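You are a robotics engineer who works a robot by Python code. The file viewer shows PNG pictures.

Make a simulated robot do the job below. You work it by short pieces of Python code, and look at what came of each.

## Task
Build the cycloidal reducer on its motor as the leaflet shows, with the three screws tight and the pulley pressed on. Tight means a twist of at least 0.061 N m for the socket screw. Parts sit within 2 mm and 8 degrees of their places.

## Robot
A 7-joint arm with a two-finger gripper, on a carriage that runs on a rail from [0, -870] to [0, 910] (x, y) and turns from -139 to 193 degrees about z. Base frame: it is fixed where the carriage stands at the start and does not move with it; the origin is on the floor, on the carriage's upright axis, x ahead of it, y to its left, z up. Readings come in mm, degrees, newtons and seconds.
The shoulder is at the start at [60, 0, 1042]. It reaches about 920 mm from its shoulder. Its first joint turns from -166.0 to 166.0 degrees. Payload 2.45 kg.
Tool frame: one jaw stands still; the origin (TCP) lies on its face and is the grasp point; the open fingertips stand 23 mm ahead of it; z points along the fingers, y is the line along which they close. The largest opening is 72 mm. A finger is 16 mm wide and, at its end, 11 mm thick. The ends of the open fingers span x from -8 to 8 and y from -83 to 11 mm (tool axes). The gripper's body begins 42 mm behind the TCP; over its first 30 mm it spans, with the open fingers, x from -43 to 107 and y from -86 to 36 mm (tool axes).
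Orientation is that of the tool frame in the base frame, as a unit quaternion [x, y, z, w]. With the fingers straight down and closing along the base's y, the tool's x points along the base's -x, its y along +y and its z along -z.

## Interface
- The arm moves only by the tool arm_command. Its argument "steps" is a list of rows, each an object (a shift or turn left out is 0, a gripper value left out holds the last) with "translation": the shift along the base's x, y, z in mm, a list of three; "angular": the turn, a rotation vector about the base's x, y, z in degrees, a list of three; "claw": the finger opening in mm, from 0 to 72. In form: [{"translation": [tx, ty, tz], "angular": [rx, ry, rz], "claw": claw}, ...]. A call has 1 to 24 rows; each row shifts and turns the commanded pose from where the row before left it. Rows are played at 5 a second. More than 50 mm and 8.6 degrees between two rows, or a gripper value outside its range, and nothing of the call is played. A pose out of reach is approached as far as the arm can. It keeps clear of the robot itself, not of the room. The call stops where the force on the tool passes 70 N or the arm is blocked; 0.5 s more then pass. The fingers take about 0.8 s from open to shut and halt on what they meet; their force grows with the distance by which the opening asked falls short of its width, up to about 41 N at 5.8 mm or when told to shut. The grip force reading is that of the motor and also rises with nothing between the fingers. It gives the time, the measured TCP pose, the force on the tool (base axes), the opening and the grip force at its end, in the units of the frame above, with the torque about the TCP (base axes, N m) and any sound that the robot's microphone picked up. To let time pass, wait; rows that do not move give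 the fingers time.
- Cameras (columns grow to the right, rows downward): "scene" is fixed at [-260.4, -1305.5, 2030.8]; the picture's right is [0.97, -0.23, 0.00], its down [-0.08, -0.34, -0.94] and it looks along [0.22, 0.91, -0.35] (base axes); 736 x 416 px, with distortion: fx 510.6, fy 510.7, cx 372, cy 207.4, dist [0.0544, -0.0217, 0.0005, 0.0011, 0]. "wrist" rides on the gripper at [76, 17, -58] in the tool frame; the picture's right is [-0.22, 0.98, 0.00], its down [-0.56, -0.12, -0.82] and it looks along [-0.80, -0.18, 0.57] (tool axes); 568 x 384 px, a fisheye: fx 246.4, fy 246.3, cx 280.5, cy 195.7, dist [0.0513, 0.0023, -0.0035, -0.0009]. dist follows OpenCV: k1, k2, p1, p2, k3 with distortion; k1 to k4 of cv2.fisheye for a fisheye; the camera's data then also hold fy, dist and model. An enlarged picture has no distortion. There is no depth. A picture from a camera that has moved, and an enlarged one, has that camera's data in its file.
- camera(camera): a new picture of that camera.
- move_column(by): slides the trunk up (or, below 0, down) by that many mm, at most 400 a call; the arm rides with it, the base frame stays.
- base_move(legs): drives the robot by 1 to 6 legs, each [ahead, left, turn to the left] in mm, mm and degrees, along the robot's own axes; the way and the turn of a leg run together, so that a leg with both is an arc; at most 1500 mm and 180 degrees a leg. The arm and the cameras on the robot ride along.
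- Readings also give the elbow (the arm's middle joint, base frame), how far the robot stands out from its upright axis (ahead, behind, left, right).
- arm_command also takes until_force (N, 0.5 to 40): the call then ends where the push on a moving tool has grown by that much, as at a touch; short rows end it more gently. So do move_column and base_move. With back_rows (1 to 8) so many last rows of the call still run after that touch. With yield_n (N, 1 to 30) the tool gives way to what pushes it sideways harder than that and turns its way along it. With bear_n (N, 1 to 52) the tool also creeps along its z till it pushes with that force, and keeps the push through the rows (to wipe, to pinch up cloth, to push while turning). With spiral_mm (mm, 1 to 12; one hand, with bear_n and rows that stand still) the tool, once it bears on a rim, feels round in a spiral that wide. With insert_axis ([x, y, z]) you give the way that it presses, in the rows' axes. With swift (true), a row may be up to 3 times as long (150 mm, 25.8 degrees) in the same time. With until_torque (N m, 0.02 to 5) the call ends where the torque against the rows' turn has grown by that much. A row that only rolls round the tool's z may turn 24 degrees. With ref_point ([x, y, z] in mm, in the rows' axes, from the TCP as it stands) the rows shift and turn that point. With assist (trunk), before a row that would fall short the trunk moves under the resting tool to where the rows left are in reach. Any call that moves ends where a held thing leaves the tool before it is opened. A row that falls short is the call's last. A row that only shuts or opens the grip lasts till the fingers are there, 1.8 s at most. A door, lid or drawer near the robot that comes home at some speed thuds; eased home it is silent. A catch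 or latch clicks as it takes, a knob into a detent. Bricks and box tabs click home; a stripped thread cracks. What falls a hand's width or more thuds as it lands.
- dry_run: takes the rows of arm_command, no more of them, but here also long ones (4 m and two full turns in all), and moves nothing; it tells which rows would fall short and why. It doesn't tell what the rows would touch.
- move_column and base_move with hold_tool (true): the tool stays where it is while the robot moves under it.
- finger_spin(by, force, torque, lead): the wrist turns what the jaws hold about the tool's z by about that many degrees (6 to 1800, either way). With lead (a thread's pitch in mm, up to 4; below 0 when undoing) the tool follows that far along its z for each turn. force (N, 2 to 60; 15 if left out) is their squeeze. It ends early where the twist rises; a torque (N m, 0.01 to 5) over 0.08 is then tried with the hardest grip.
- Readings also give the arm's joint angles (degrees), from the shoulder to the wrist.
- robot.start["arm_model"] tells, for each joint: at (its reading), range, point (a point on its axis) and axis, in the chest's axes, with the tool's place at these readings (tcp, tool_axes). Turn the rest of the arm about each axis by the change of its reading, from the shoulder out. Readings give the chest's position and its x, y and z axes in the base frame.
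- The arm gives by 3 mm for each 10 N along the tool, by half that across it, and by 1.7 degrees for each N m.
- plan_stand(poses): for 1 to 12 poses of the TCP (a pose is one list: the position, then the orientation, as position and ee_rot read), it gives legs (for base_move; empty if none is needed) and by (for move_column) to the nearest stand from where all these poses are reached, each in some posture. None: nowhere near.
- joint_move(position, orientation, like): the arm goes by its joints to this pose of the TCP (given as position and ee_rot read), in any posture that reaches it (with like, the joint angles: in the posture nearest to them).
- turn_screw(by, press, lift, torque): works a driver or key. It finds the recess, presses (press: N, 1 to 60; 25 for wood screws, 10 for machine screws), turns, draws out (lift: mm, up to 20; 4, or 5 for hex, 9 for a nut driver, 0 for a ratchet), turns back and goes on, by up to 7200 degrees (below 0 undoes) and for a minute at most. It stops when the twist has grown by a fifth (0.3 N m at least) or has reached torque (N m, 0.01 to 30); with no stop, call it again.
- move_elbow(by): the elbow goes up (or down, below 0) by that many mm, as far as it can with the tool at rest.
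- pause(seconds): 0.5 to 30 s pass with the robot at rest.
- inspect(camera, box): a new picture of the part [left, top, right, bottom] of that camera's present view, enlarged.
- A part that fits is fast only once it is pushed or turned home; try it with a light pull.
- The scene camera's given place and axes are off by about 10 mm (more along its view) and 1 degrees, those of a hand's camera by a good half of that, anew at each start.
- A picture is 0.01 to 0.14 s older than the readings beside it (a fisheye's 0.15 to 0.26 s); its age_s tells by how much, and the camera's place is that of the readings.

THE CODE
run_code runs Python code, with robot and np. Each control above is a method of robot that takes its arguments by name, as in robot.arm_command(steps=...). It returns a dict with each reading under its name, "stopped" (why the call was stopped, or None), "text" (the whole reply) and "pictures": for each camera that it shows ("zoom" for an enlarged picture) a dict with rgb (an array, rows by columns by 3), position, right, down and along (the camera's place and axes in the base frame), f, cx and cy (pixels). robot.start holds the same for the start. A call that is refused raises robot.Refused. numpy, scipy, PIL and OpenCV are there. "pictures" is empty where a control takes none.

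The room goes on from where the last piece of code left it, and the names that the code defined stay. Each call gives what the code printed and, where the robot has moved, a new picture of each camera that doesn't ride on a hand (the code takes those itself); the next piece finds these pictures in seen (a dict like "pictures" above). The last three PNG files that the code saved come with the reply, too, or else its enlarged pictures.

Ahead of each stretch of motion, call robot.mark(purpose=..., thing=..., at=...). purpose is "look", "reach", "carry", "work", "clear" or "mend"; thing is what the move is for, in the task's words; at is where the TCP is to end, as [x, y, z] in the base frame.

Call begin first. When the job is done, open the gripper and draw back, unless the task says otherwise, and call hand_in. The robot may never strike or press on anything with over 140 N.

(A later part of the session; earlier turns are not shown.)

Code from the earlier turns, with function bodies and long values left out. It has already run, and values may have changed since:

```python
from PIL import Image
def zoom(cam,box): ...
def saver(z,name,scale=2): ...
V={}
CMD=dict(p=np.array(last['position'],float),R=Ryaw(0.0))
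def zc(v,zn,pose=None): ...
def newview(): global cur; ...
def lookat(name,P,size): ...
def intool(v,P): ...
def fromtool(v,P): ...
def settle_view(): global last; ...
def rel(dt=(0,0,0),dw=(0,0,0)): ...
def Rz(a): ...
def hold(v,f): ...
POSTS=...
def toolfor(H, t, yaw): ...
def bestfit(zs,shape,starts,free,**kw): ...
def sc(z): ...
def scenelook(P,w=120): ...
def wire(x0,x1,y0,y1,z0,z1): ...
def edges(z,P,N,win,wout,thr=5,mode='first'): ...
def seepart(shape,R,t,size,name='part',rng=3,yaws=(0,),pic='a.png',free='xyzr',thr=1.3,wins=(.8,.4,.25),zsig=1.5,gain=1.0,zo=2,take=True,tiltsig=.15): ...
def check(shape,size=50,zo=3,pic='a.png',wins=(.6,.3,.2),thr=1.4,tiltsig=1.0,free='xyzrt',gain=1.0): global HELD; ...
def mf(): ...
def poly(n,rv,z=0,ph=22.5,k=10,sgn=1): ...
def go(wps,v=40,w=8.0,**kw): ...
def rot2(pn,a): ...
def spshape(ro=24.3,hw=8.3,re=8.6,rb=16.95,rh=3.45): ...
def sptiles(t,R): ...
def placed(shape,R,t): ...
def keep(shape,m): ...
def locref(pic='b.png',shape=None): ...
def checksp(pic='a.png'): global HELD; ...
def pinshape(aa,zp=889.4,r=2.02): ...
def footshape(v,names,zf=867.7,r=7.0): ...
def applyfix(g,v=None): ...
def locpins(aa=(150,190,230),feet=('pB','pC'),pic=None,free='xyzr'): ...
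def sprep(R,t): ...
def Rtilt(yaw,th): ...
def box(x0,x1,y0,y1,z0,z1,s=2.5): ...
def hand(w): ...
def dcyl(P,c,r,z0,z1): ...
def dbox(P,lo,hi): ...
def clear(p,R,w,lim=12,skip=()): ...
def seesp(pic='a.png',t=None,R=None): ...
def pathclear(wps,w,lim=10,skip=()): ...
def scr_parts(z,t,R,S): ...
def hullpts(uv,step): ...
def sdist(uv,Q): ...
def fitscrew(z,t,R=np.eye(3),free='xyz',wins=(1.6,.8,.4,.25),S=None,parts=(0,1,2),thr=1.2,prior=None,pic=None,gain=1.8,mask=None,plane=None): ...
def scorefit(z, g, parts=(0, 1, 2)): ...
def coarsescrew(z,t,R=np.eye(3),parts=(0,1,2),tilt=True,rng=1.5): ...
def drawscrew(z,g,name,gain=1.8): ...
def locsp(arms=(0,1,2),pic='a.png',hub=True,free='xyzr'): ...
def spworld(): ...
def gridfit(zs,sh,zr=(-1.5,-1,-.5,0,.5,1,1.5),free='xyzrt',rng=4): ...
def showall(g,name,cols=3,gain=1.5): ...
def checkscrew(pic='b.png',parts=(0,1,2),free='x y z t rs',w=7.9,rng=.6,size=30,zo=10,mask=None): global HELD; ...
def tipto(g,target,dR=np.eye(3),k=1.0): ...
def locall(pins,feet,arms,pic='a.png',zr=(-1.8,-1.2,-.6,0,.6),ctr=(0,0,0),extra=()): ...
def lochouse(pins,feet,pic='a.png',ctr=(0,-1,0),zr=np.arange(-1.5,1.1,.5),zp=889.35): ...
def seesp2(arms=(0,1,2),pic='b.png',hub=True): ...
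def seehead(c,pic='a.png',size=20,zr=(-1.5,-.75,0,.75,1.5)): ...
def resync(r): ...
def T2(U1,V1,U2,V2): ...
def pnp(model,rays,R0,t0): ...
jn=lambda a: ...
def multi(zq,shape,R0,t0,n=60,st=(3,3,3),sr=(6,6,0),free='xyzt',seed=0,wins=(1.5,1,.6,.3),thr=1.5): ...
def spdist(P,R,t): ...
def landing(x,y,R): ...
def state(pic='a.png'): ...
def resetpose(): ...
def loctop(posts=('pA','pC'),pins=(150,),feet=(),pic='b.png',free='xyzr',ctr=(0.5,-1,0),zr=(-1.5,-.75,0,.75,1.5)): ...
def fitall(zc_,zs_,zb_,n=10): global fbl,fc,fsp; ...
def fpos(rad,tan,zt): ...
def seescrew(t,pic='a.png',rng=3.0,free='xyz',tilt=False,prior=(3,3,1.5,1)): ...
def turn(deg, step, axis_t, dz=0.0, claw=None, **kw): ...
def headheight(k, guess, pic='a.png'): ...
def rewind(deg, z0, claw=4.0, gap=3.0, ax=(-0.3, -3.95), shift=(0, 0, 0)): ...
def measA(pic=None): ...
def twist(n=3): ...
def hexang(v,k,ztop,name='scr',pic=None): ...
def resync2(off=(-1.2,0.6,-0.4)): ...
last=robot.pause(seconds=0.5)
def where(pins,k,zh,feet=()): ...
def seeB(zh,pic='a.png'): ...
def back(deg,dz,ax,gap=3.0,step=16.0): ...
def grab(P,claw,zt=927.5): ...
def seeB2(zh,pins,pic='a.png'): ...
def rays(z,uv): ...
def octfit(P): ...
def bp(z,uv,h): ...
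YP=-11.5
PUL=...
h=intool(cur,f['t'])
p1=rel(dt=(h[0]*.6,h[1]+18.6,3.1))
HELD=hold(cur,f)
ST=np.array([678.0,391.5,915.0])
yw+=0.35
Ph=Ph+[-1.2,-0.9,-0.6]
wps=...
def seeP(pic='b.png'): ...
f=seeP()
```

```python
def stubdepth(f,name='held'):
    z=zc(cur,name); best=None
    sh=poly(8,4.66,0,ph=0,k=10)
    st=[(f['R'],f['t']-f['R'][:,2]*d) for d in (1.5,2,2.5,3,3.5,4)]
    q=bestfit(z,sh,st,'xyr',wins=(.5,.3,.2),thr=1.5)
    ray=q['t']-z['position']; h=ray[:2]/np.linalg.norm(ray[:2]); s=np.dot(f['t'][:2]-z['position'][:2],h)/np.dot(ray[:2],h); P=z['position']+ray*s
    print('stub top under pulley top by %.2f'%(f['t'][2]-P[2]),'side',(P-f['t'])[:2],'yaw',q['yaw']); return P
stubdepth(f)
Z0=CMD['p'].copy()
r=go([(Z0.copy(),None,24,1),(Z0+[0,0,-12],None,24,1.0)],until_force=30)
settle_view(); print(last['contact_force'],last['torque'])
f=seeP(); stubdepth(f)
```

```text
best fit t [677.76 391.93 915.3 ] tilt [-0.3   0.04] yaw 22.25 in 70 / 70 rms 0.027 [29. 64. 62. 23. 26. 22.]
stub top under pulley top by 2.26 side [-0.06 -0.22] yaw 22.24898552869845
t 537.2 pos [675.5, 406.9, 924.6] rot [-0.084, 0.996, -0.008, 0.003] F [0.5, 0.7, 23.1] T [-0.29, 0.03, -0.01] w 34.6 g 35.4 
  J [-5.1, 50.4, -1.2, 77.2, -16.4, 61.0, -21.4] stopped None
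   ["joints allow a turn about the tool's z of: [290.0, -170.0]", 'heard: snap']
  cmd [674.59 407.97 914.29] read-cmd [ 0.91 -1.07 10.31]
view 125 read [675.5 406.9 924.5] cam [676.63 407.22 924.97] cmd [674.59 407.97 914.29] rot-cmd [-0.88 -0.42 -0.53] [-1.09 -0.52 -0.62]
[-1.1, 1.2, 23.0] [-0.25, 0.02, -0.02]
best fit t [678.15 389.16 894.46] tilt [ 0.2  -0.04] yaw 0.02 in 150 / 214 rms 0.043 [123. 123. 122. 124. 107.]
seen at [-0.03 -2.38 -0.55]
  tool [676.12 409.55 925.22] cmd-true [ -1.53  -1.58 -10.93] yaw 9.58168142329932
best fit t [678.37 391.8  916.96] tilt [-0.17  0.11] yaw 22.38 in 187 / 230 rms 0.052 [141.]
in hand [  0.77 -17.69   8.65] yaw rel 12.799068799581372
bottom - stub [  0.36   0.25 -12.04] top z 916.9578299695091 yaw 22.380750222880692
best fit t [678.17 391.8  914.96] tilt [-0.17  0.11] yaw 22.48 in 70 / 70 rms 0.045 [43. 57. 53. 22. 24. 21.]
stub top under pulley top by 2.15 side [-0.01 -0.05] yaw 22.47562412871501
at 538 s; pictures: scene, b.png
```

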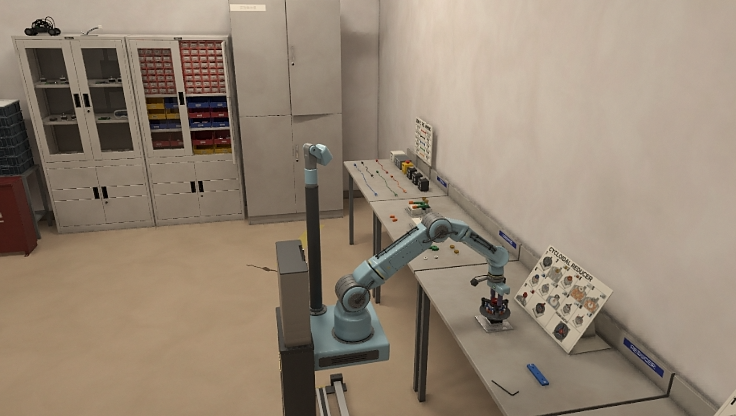

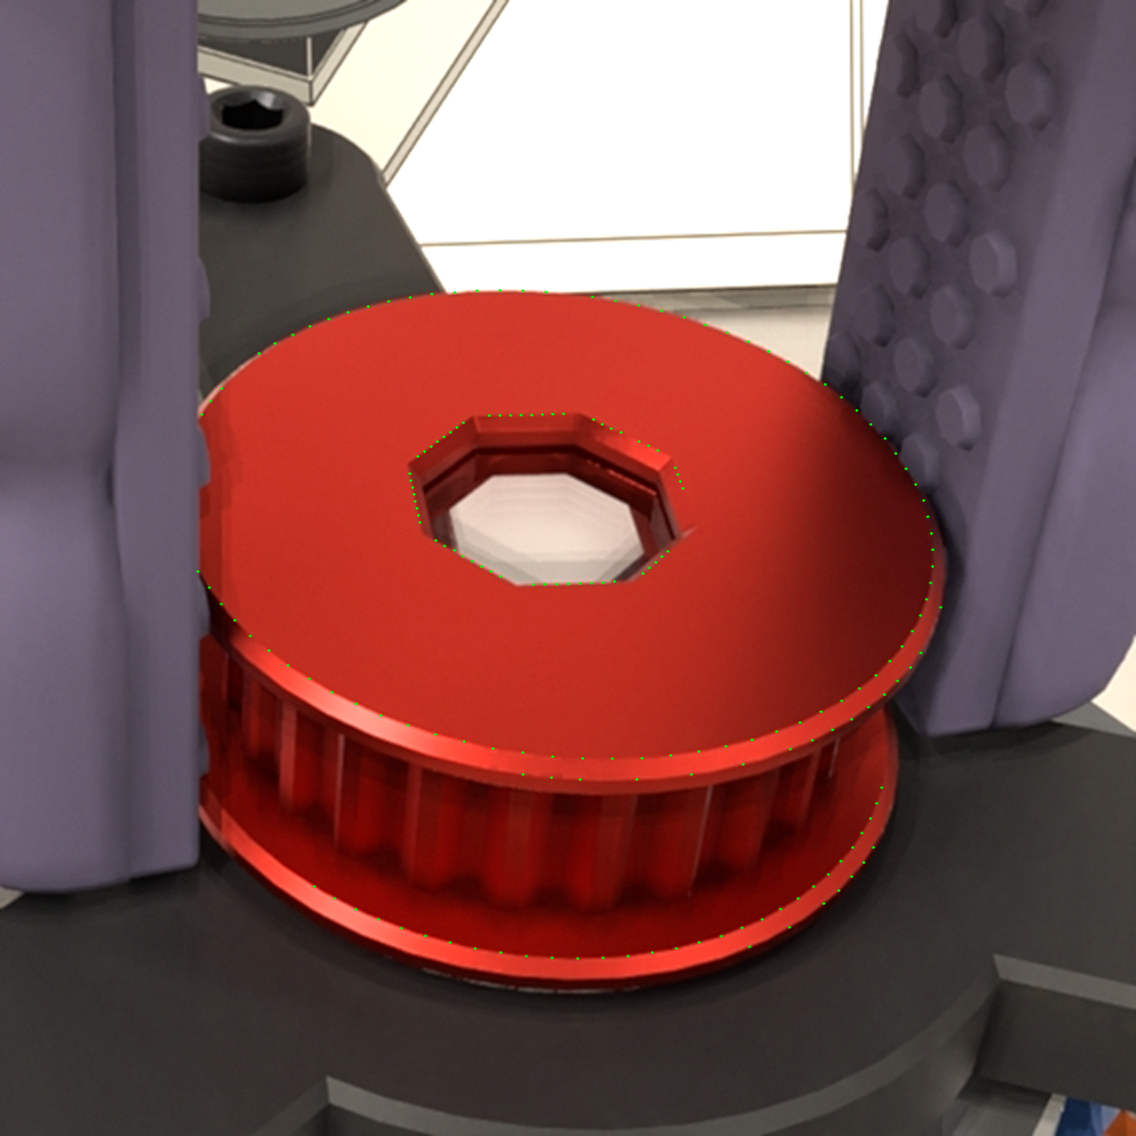

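```python
r=go([(Z0+[0,0,-1.2],None,None,3.0)])
r=go([(Z0+[0,0,2.6],None,None,0.6)],until_force=4)
settle_view(); print(last['contact_force'],last['torque'])
f=seeP(); stubdepth(f)
```

```text
t 538.7 pos [675.8, 406.7, 924.7] rot [-0.084, 0.996, -0.006, 0.0] F [-0.8, 0.5, 0.9] T [-0.04, -0.03, -0.03] w 34.6 g 35.6 
  J [-4.9, 50.3, -1.0, 77.0, -16.4, 61.6, -21.8] stopped None
   ["joints allow a turn about the tool's z of: [290.0, -170.0]"]
  cmd [674.59 407.97 925.09] read-cmd [ 1.21 -1.27 -0.39]
t 540.7 pos [676.5, 408.6, 925.9] rot [-0.084, 0.996, -0.004, -0.002] F [0.8, -0.6, -0.7] T [-0.03, 0.01, -0.01] w 34.6 g 35.4 
  J [-4.8, 50.3, -1.0, 76.9, -16.5, 61.9, -22.0] stopped stopped in row 7: the force on the tool changed by as much as was asked; the commanded pose now lies on the row's line, as far along as the tool got
   ["joints allow a turn about the tool's z of: [290.0, -170.0]", "stopped in row 7: the force on the tool changed by as much as was asked; the commanded pose now lies on the row's line, as far along as the tool got"]
  cmd [674.59 407.97 925.9 ] read-cmd [ 1.91  0.63 -0.  ]
view 126 read [676.4 408.7 925.7] cam [676.75 407.79 925.16] cmd [674.59 407.97 925.9 ] rot-cmd [-0.8  -0.07 -0.53] [-0.68  0.07 -0.5 ]
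[2.0, -2.6, 0.7] [-0.04, -0.05, 0.02]
best fit t [678.4  390.38 894.3 ] tilt [ 0.06 -0.09] yaw 0.03 in 154 / 224 rms 0.043 [126. 126. 126. 123. 114.]
seen at [ 0.22 -1.15 -0.71]
  tool [676.41 409.43 926.12] cmd-true [-1.82 -1.46 -0.22] yaw 9.624296472004849
best fit t [678.5  391.8  917.82] tilt [0.35 0.32] yaw 22.60 in 180 / 225 rms 0.050 [140.]
in hand [  0.86 -17.62   8.54] yaw rel 12.977456236288125
bottom - stub [  0.4    0.35 -11.17] top z 917.8249141325546 yaw 22.601752708292974
best fit t [678.27 391.83 915.82] tilt [0.35 0.32] yaw 22.77 in 60 / 70 rms 0.024 [35. 56. 52. 21. 23. 17.]
stub top under pulley top by 2.19 side [-0.01 -0.02] yaw 22.767319076053504
at 541 s; pictures: scene, b.png
```

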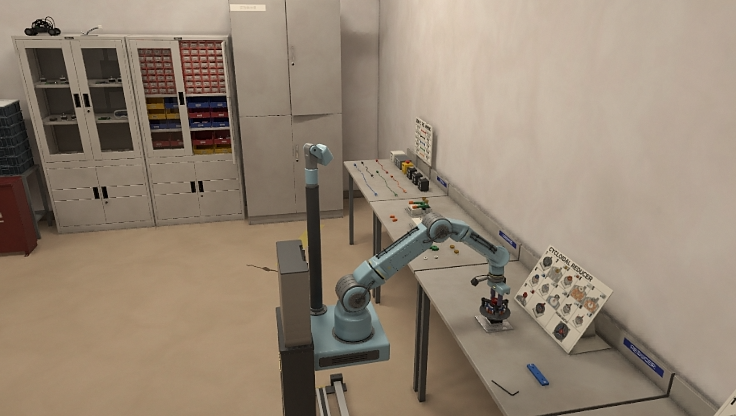

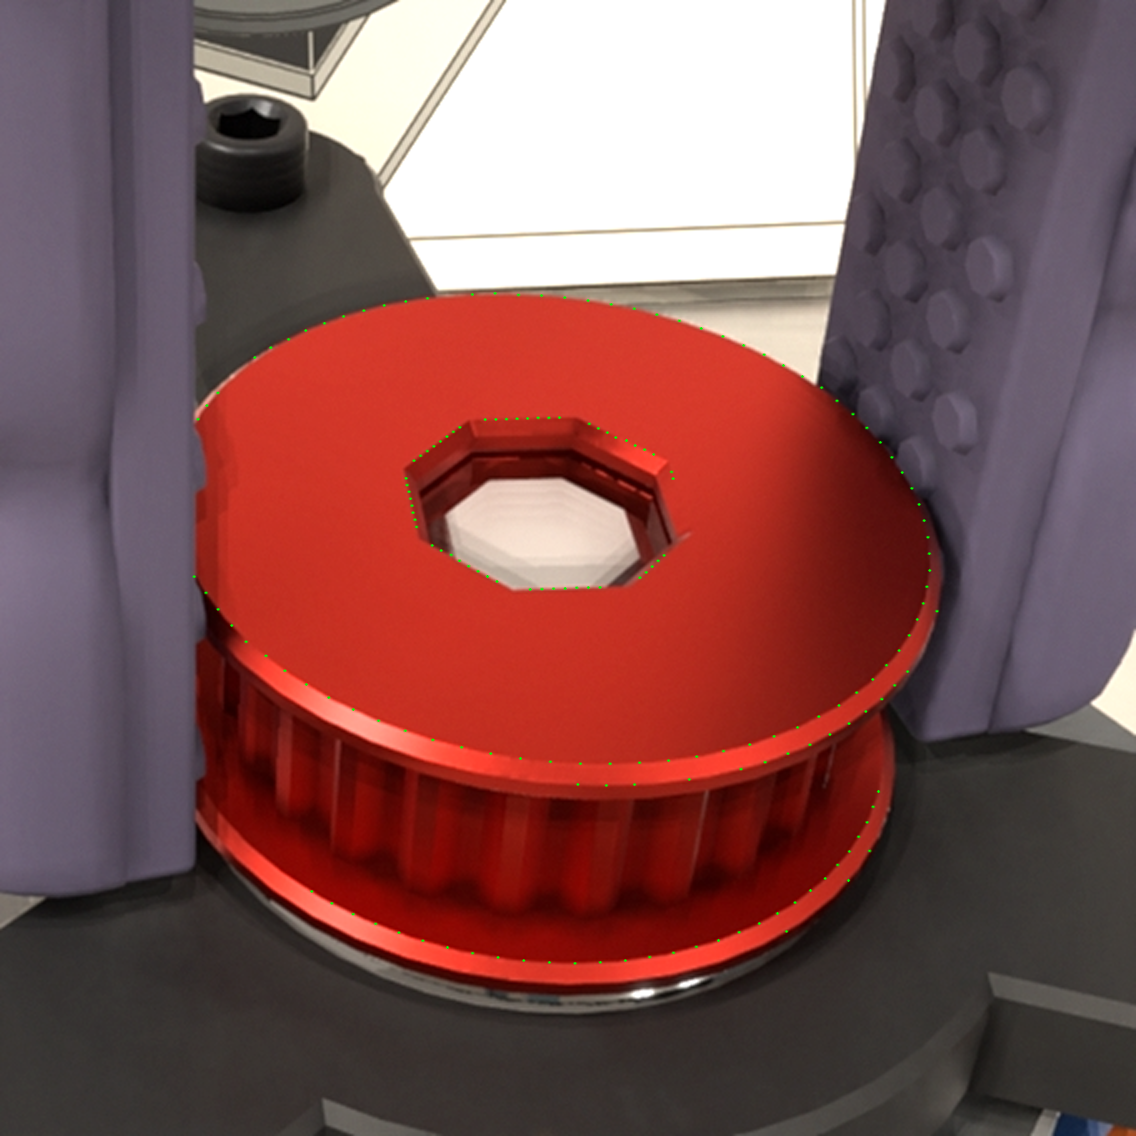

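```python
r=go([(rel(dw=(0,0,-2.4)),None,None,0.8)],until_force=5)
Pend=np.array([640,400,1010.])
robot.mark(purpose='clear',thing='pulley',at=[float(x) for x in Pend])
r=go([(CMD['p'].copy(),None,48,2),(rel(dt=(0,3.5,0),dw=(0,0,4)),None,48,3),(rel(dt=(0,4,0),dw=(0,0,26)),None,48,11),(Pend,None,48,25)])
settle_view()
Image.fromarray(V[cur]['raw']['rgb']).resize((1136,768)).save('c.png')
g=lochouse((150,190,230,70,310),('pC','pB'),pic=None,ctr=(-0.5,-1.3,0),zr=np.arange(-2,2.1,1))
f=seepart(PUL,Rz(22.6),(678.2,391.6,917.0),56,name='pul',rng=2,wins=(.5,.3,.2),zsig=.7,gain=1.3,pic='b.png',zo=4,free='xyzrt',tiltsig=1.0)
stubdepth(f,'pul')
z=lookat('all',(678,391.5,885),170); saver(z,'a.png')
```

```text
t 542.1 pos [676.7, 407.6, 925.6] rot [-0.084, 0.996, -0.007, 0.0] F [-1.4, -2.3, 2.0] T [-0.15, -0.01, -0.02] w 34.6 g 36.0 
  J [-5.0, 50.4, -1.1, 77.0, -16.5, 61.7, -21.7] stopped None
   ["joints allow a turn about the tool's z of: [290.0, -170.0]"]
  cmd [674.59 407.97 923.5 ] read-cmd [ 2.11 -0.37  2.1 ]
t 544.6 pos [640.1, 399.7, 1010.9] rot [-0.088, 0.996, -0.003, 0.001] F [-0.1, 0.1, -0.3] T [-0.01, 0.01, 0.0] w 48.3 g 0.1 
  J [-4.4, 39.2, -1.0, 83.0, -18.2, 67.6, -24.9] stopped None
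   ["joints allow a turn about the tool's z of: [300.0, -170.0]"]
  cmd [ 640.  400. 1010.] read-cmd [ 0.1 -0.3  0.9]
view 127 read [ 640.3  399.9 1010.8] cam [ 641.38  400.2  1011.66] cmd [ 640.  400. 1010.] rot-cmd [-0.34 -0.03 -0.07] [-0.35 -0.03 -0.22]
best fit t [677.73 389.74 894.75] tilt [0.16 0.  ] yaw 0.01 in 257 / 345 rms 0.054 [184. 185. 187. 188. 185.]
seen at [-0.45 -1.8  -0.26]
  tool [ 641.28  402.19 1011.46] cmd-true [-1.28 -2.19 -1.46] yaw 10.012649928078531
best fit t [678.5  391.85 916.63] tilt [ 0.21 -0.11] yaw 22.17 in 204 / 226 rms 0.057 [143. 142. 142. 143. 143. 143.]
  in tool [-34.95 -15.82  94.94] yaw rel 12.15
best fit t [678.34 391.86 914.63] tilt [ 0.21 -0.11] yaw 22.28 in 71 / 74 rms 0.034 [34. 61. 54. 47. 40. 36.]
stub top under pulley top by 2.21 side [-0. -0.] yaw 22.28346156967483
at 545 s; pictures: scene, c.png, b.png, a.png
```

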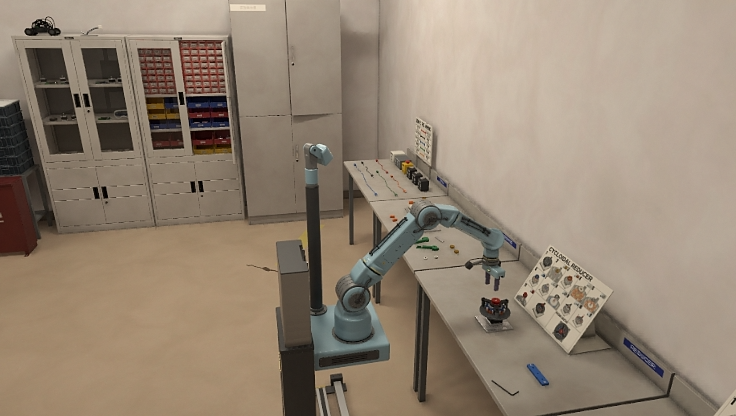

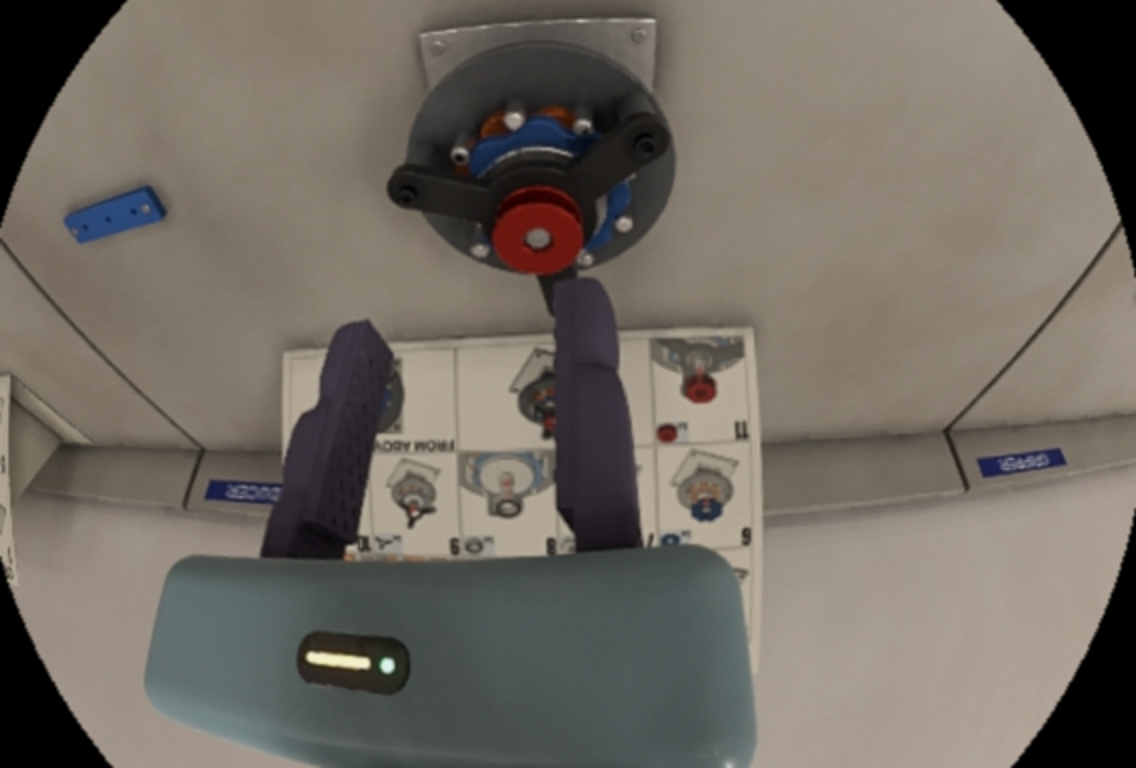

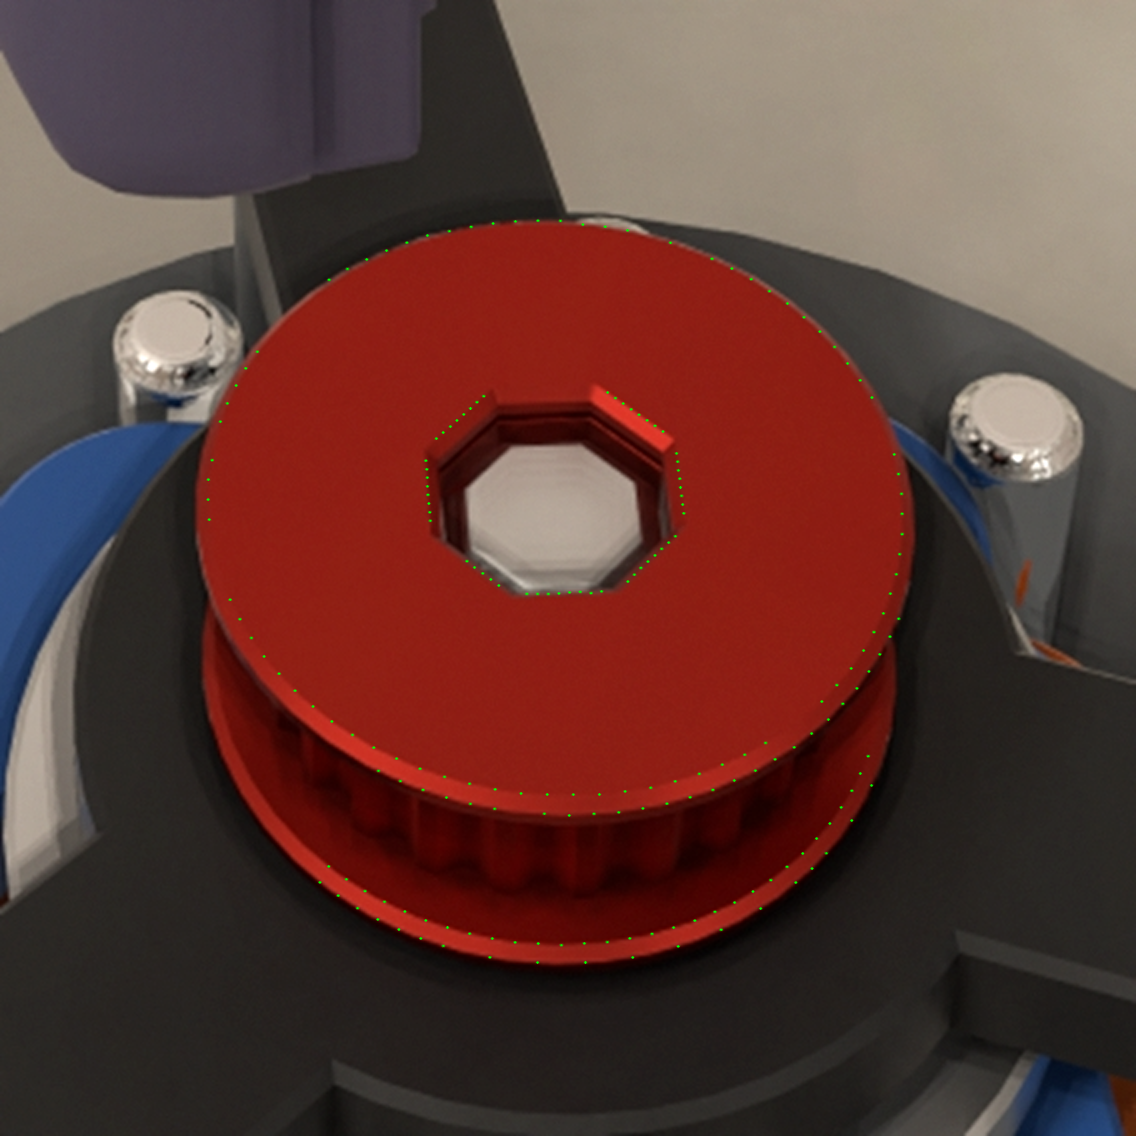

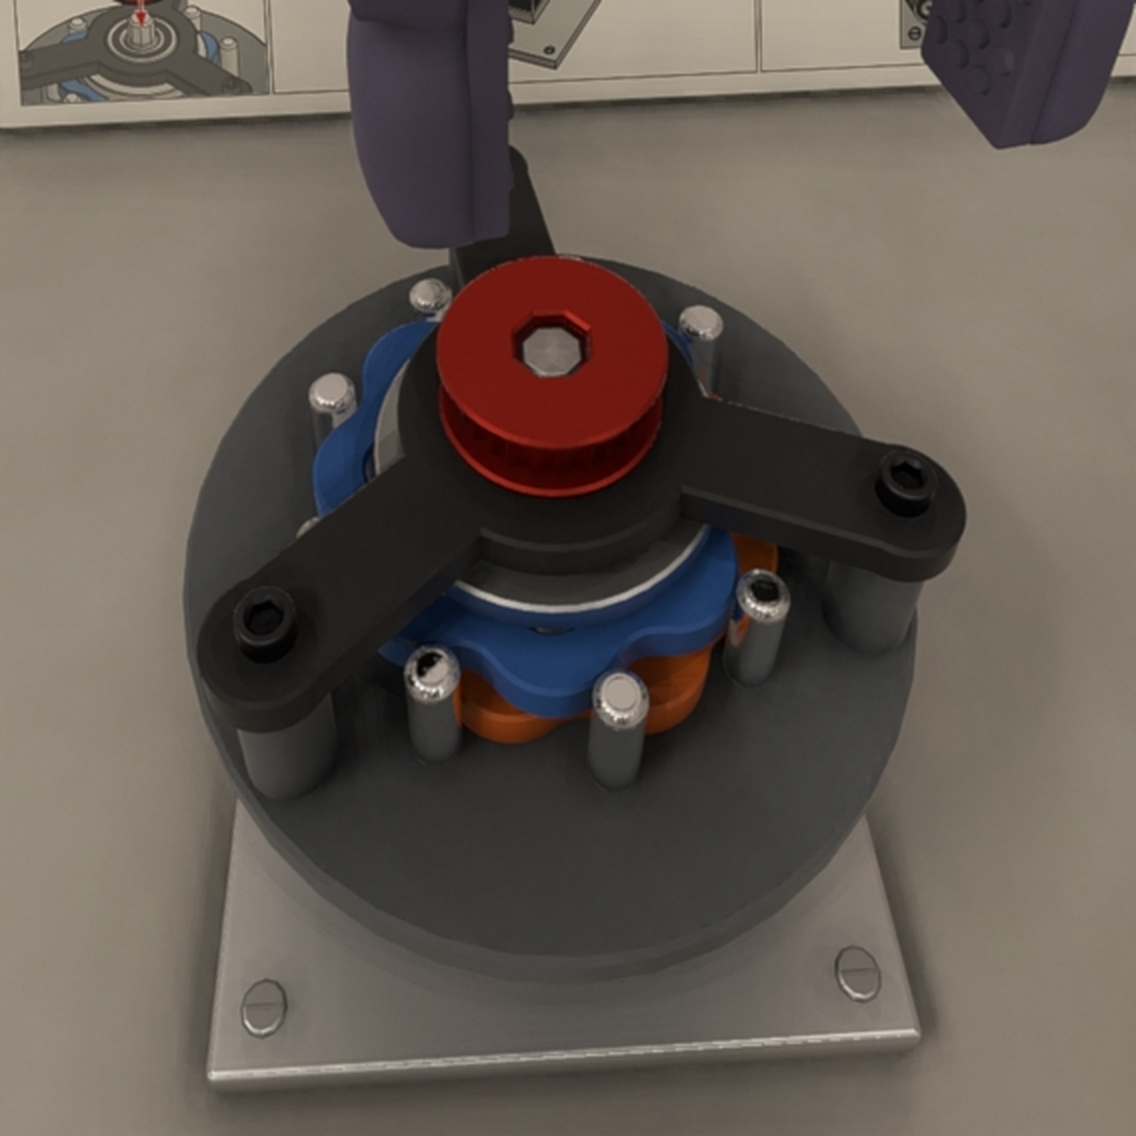

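```python
z=zoom('scene',[466,286,526,336]); Image.fromarray(z['rgb']).resize((z['rgb'].shape[1]*2,z['rgb'].shape[0]*2),Image.LANCZOS).save('a.png')
now=robot.camera(camera='scene')['pictures']['scene']['rgb']; st=robot.start['pictures']['scene']['rgb']
Image.fromarray(np.hstack([st[140:416,330:700],now[140:416,330:700]])).resize((1480,552),Image.LANCZOS).save('b.png')
for k in ('pB','pC'): seehead(np.r_[POSTS[k][:2],907.8],pic=None,size=26)
_=seesp2((1,2),pic=None)
```

```text
head top [659.6  339.82 907.63] off axis [0.04 0.06] r 2.76 frac 0.96 in tool [ -7.29 -63.69 104.39]
head top [642.63 433.63 907.67] off axis [-0.02  0.07] r 2.77 frac 0.94 in tool [ -6.89  31.64 103.5 ]
best fit t [677.64 391.75 903.03] tilt [0. 0.] yaw 10.02 in 177 / 224 rms 0.040 [149. 149. 149.]
spider [677.64 391.75 903.03] [-0.54  0.21] [ 0.    0.   10.02]
  pA [-0.54  0.02  8.02]
  pC [-0.38  0.31  8.02]
  pB [-0.71  0.3   8.02]
at 545 s; pictures: a.png, b.png
```

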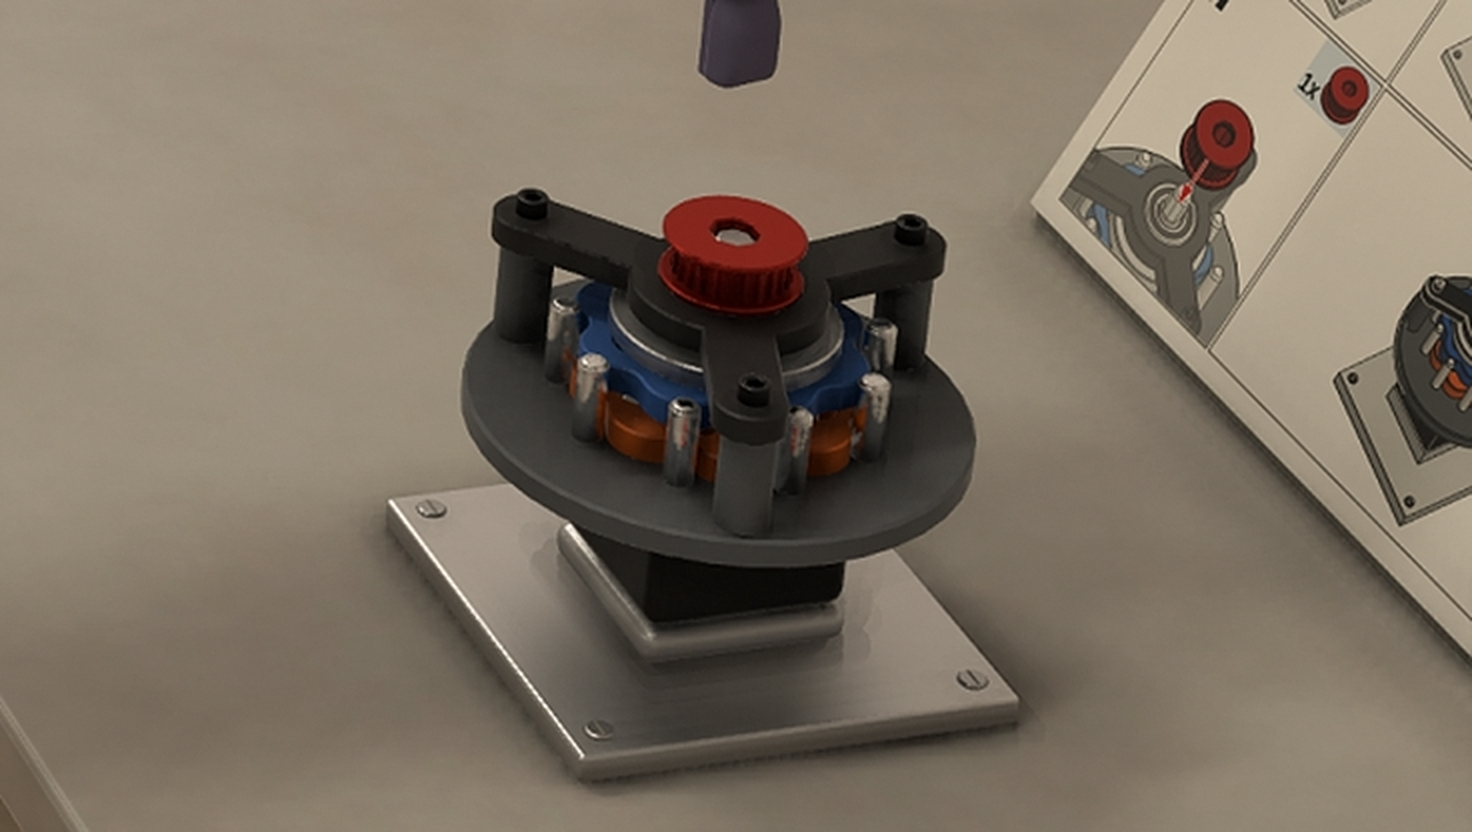

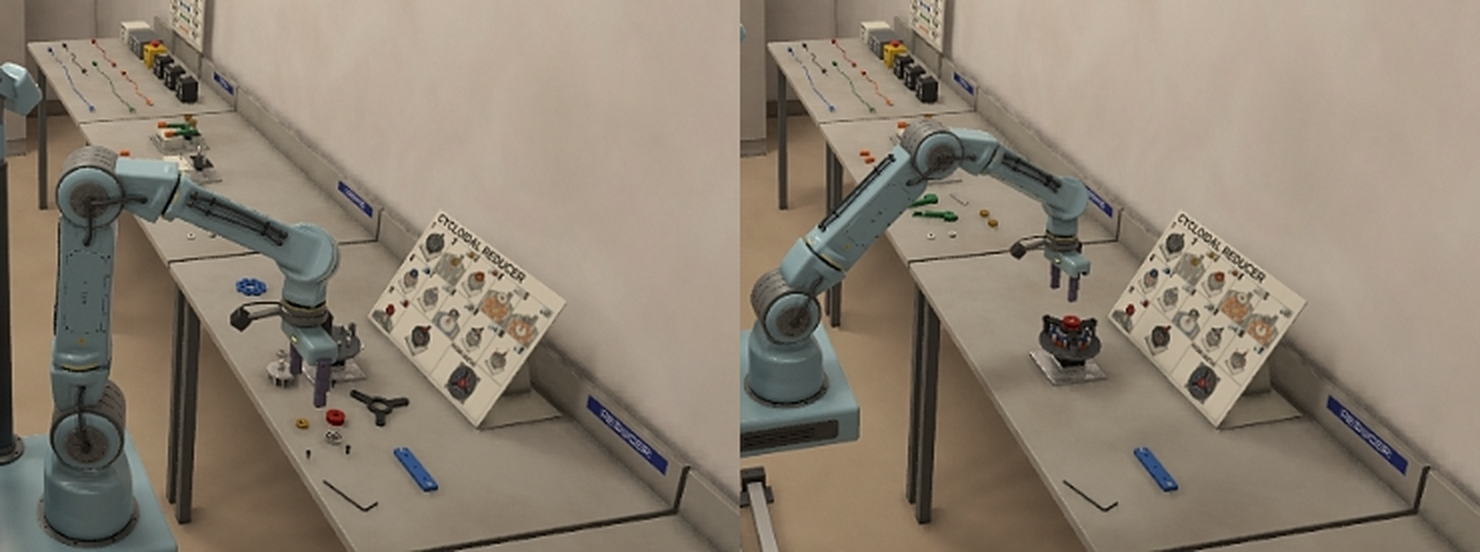

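Request:
hand_in()

```text
Handed in.
```

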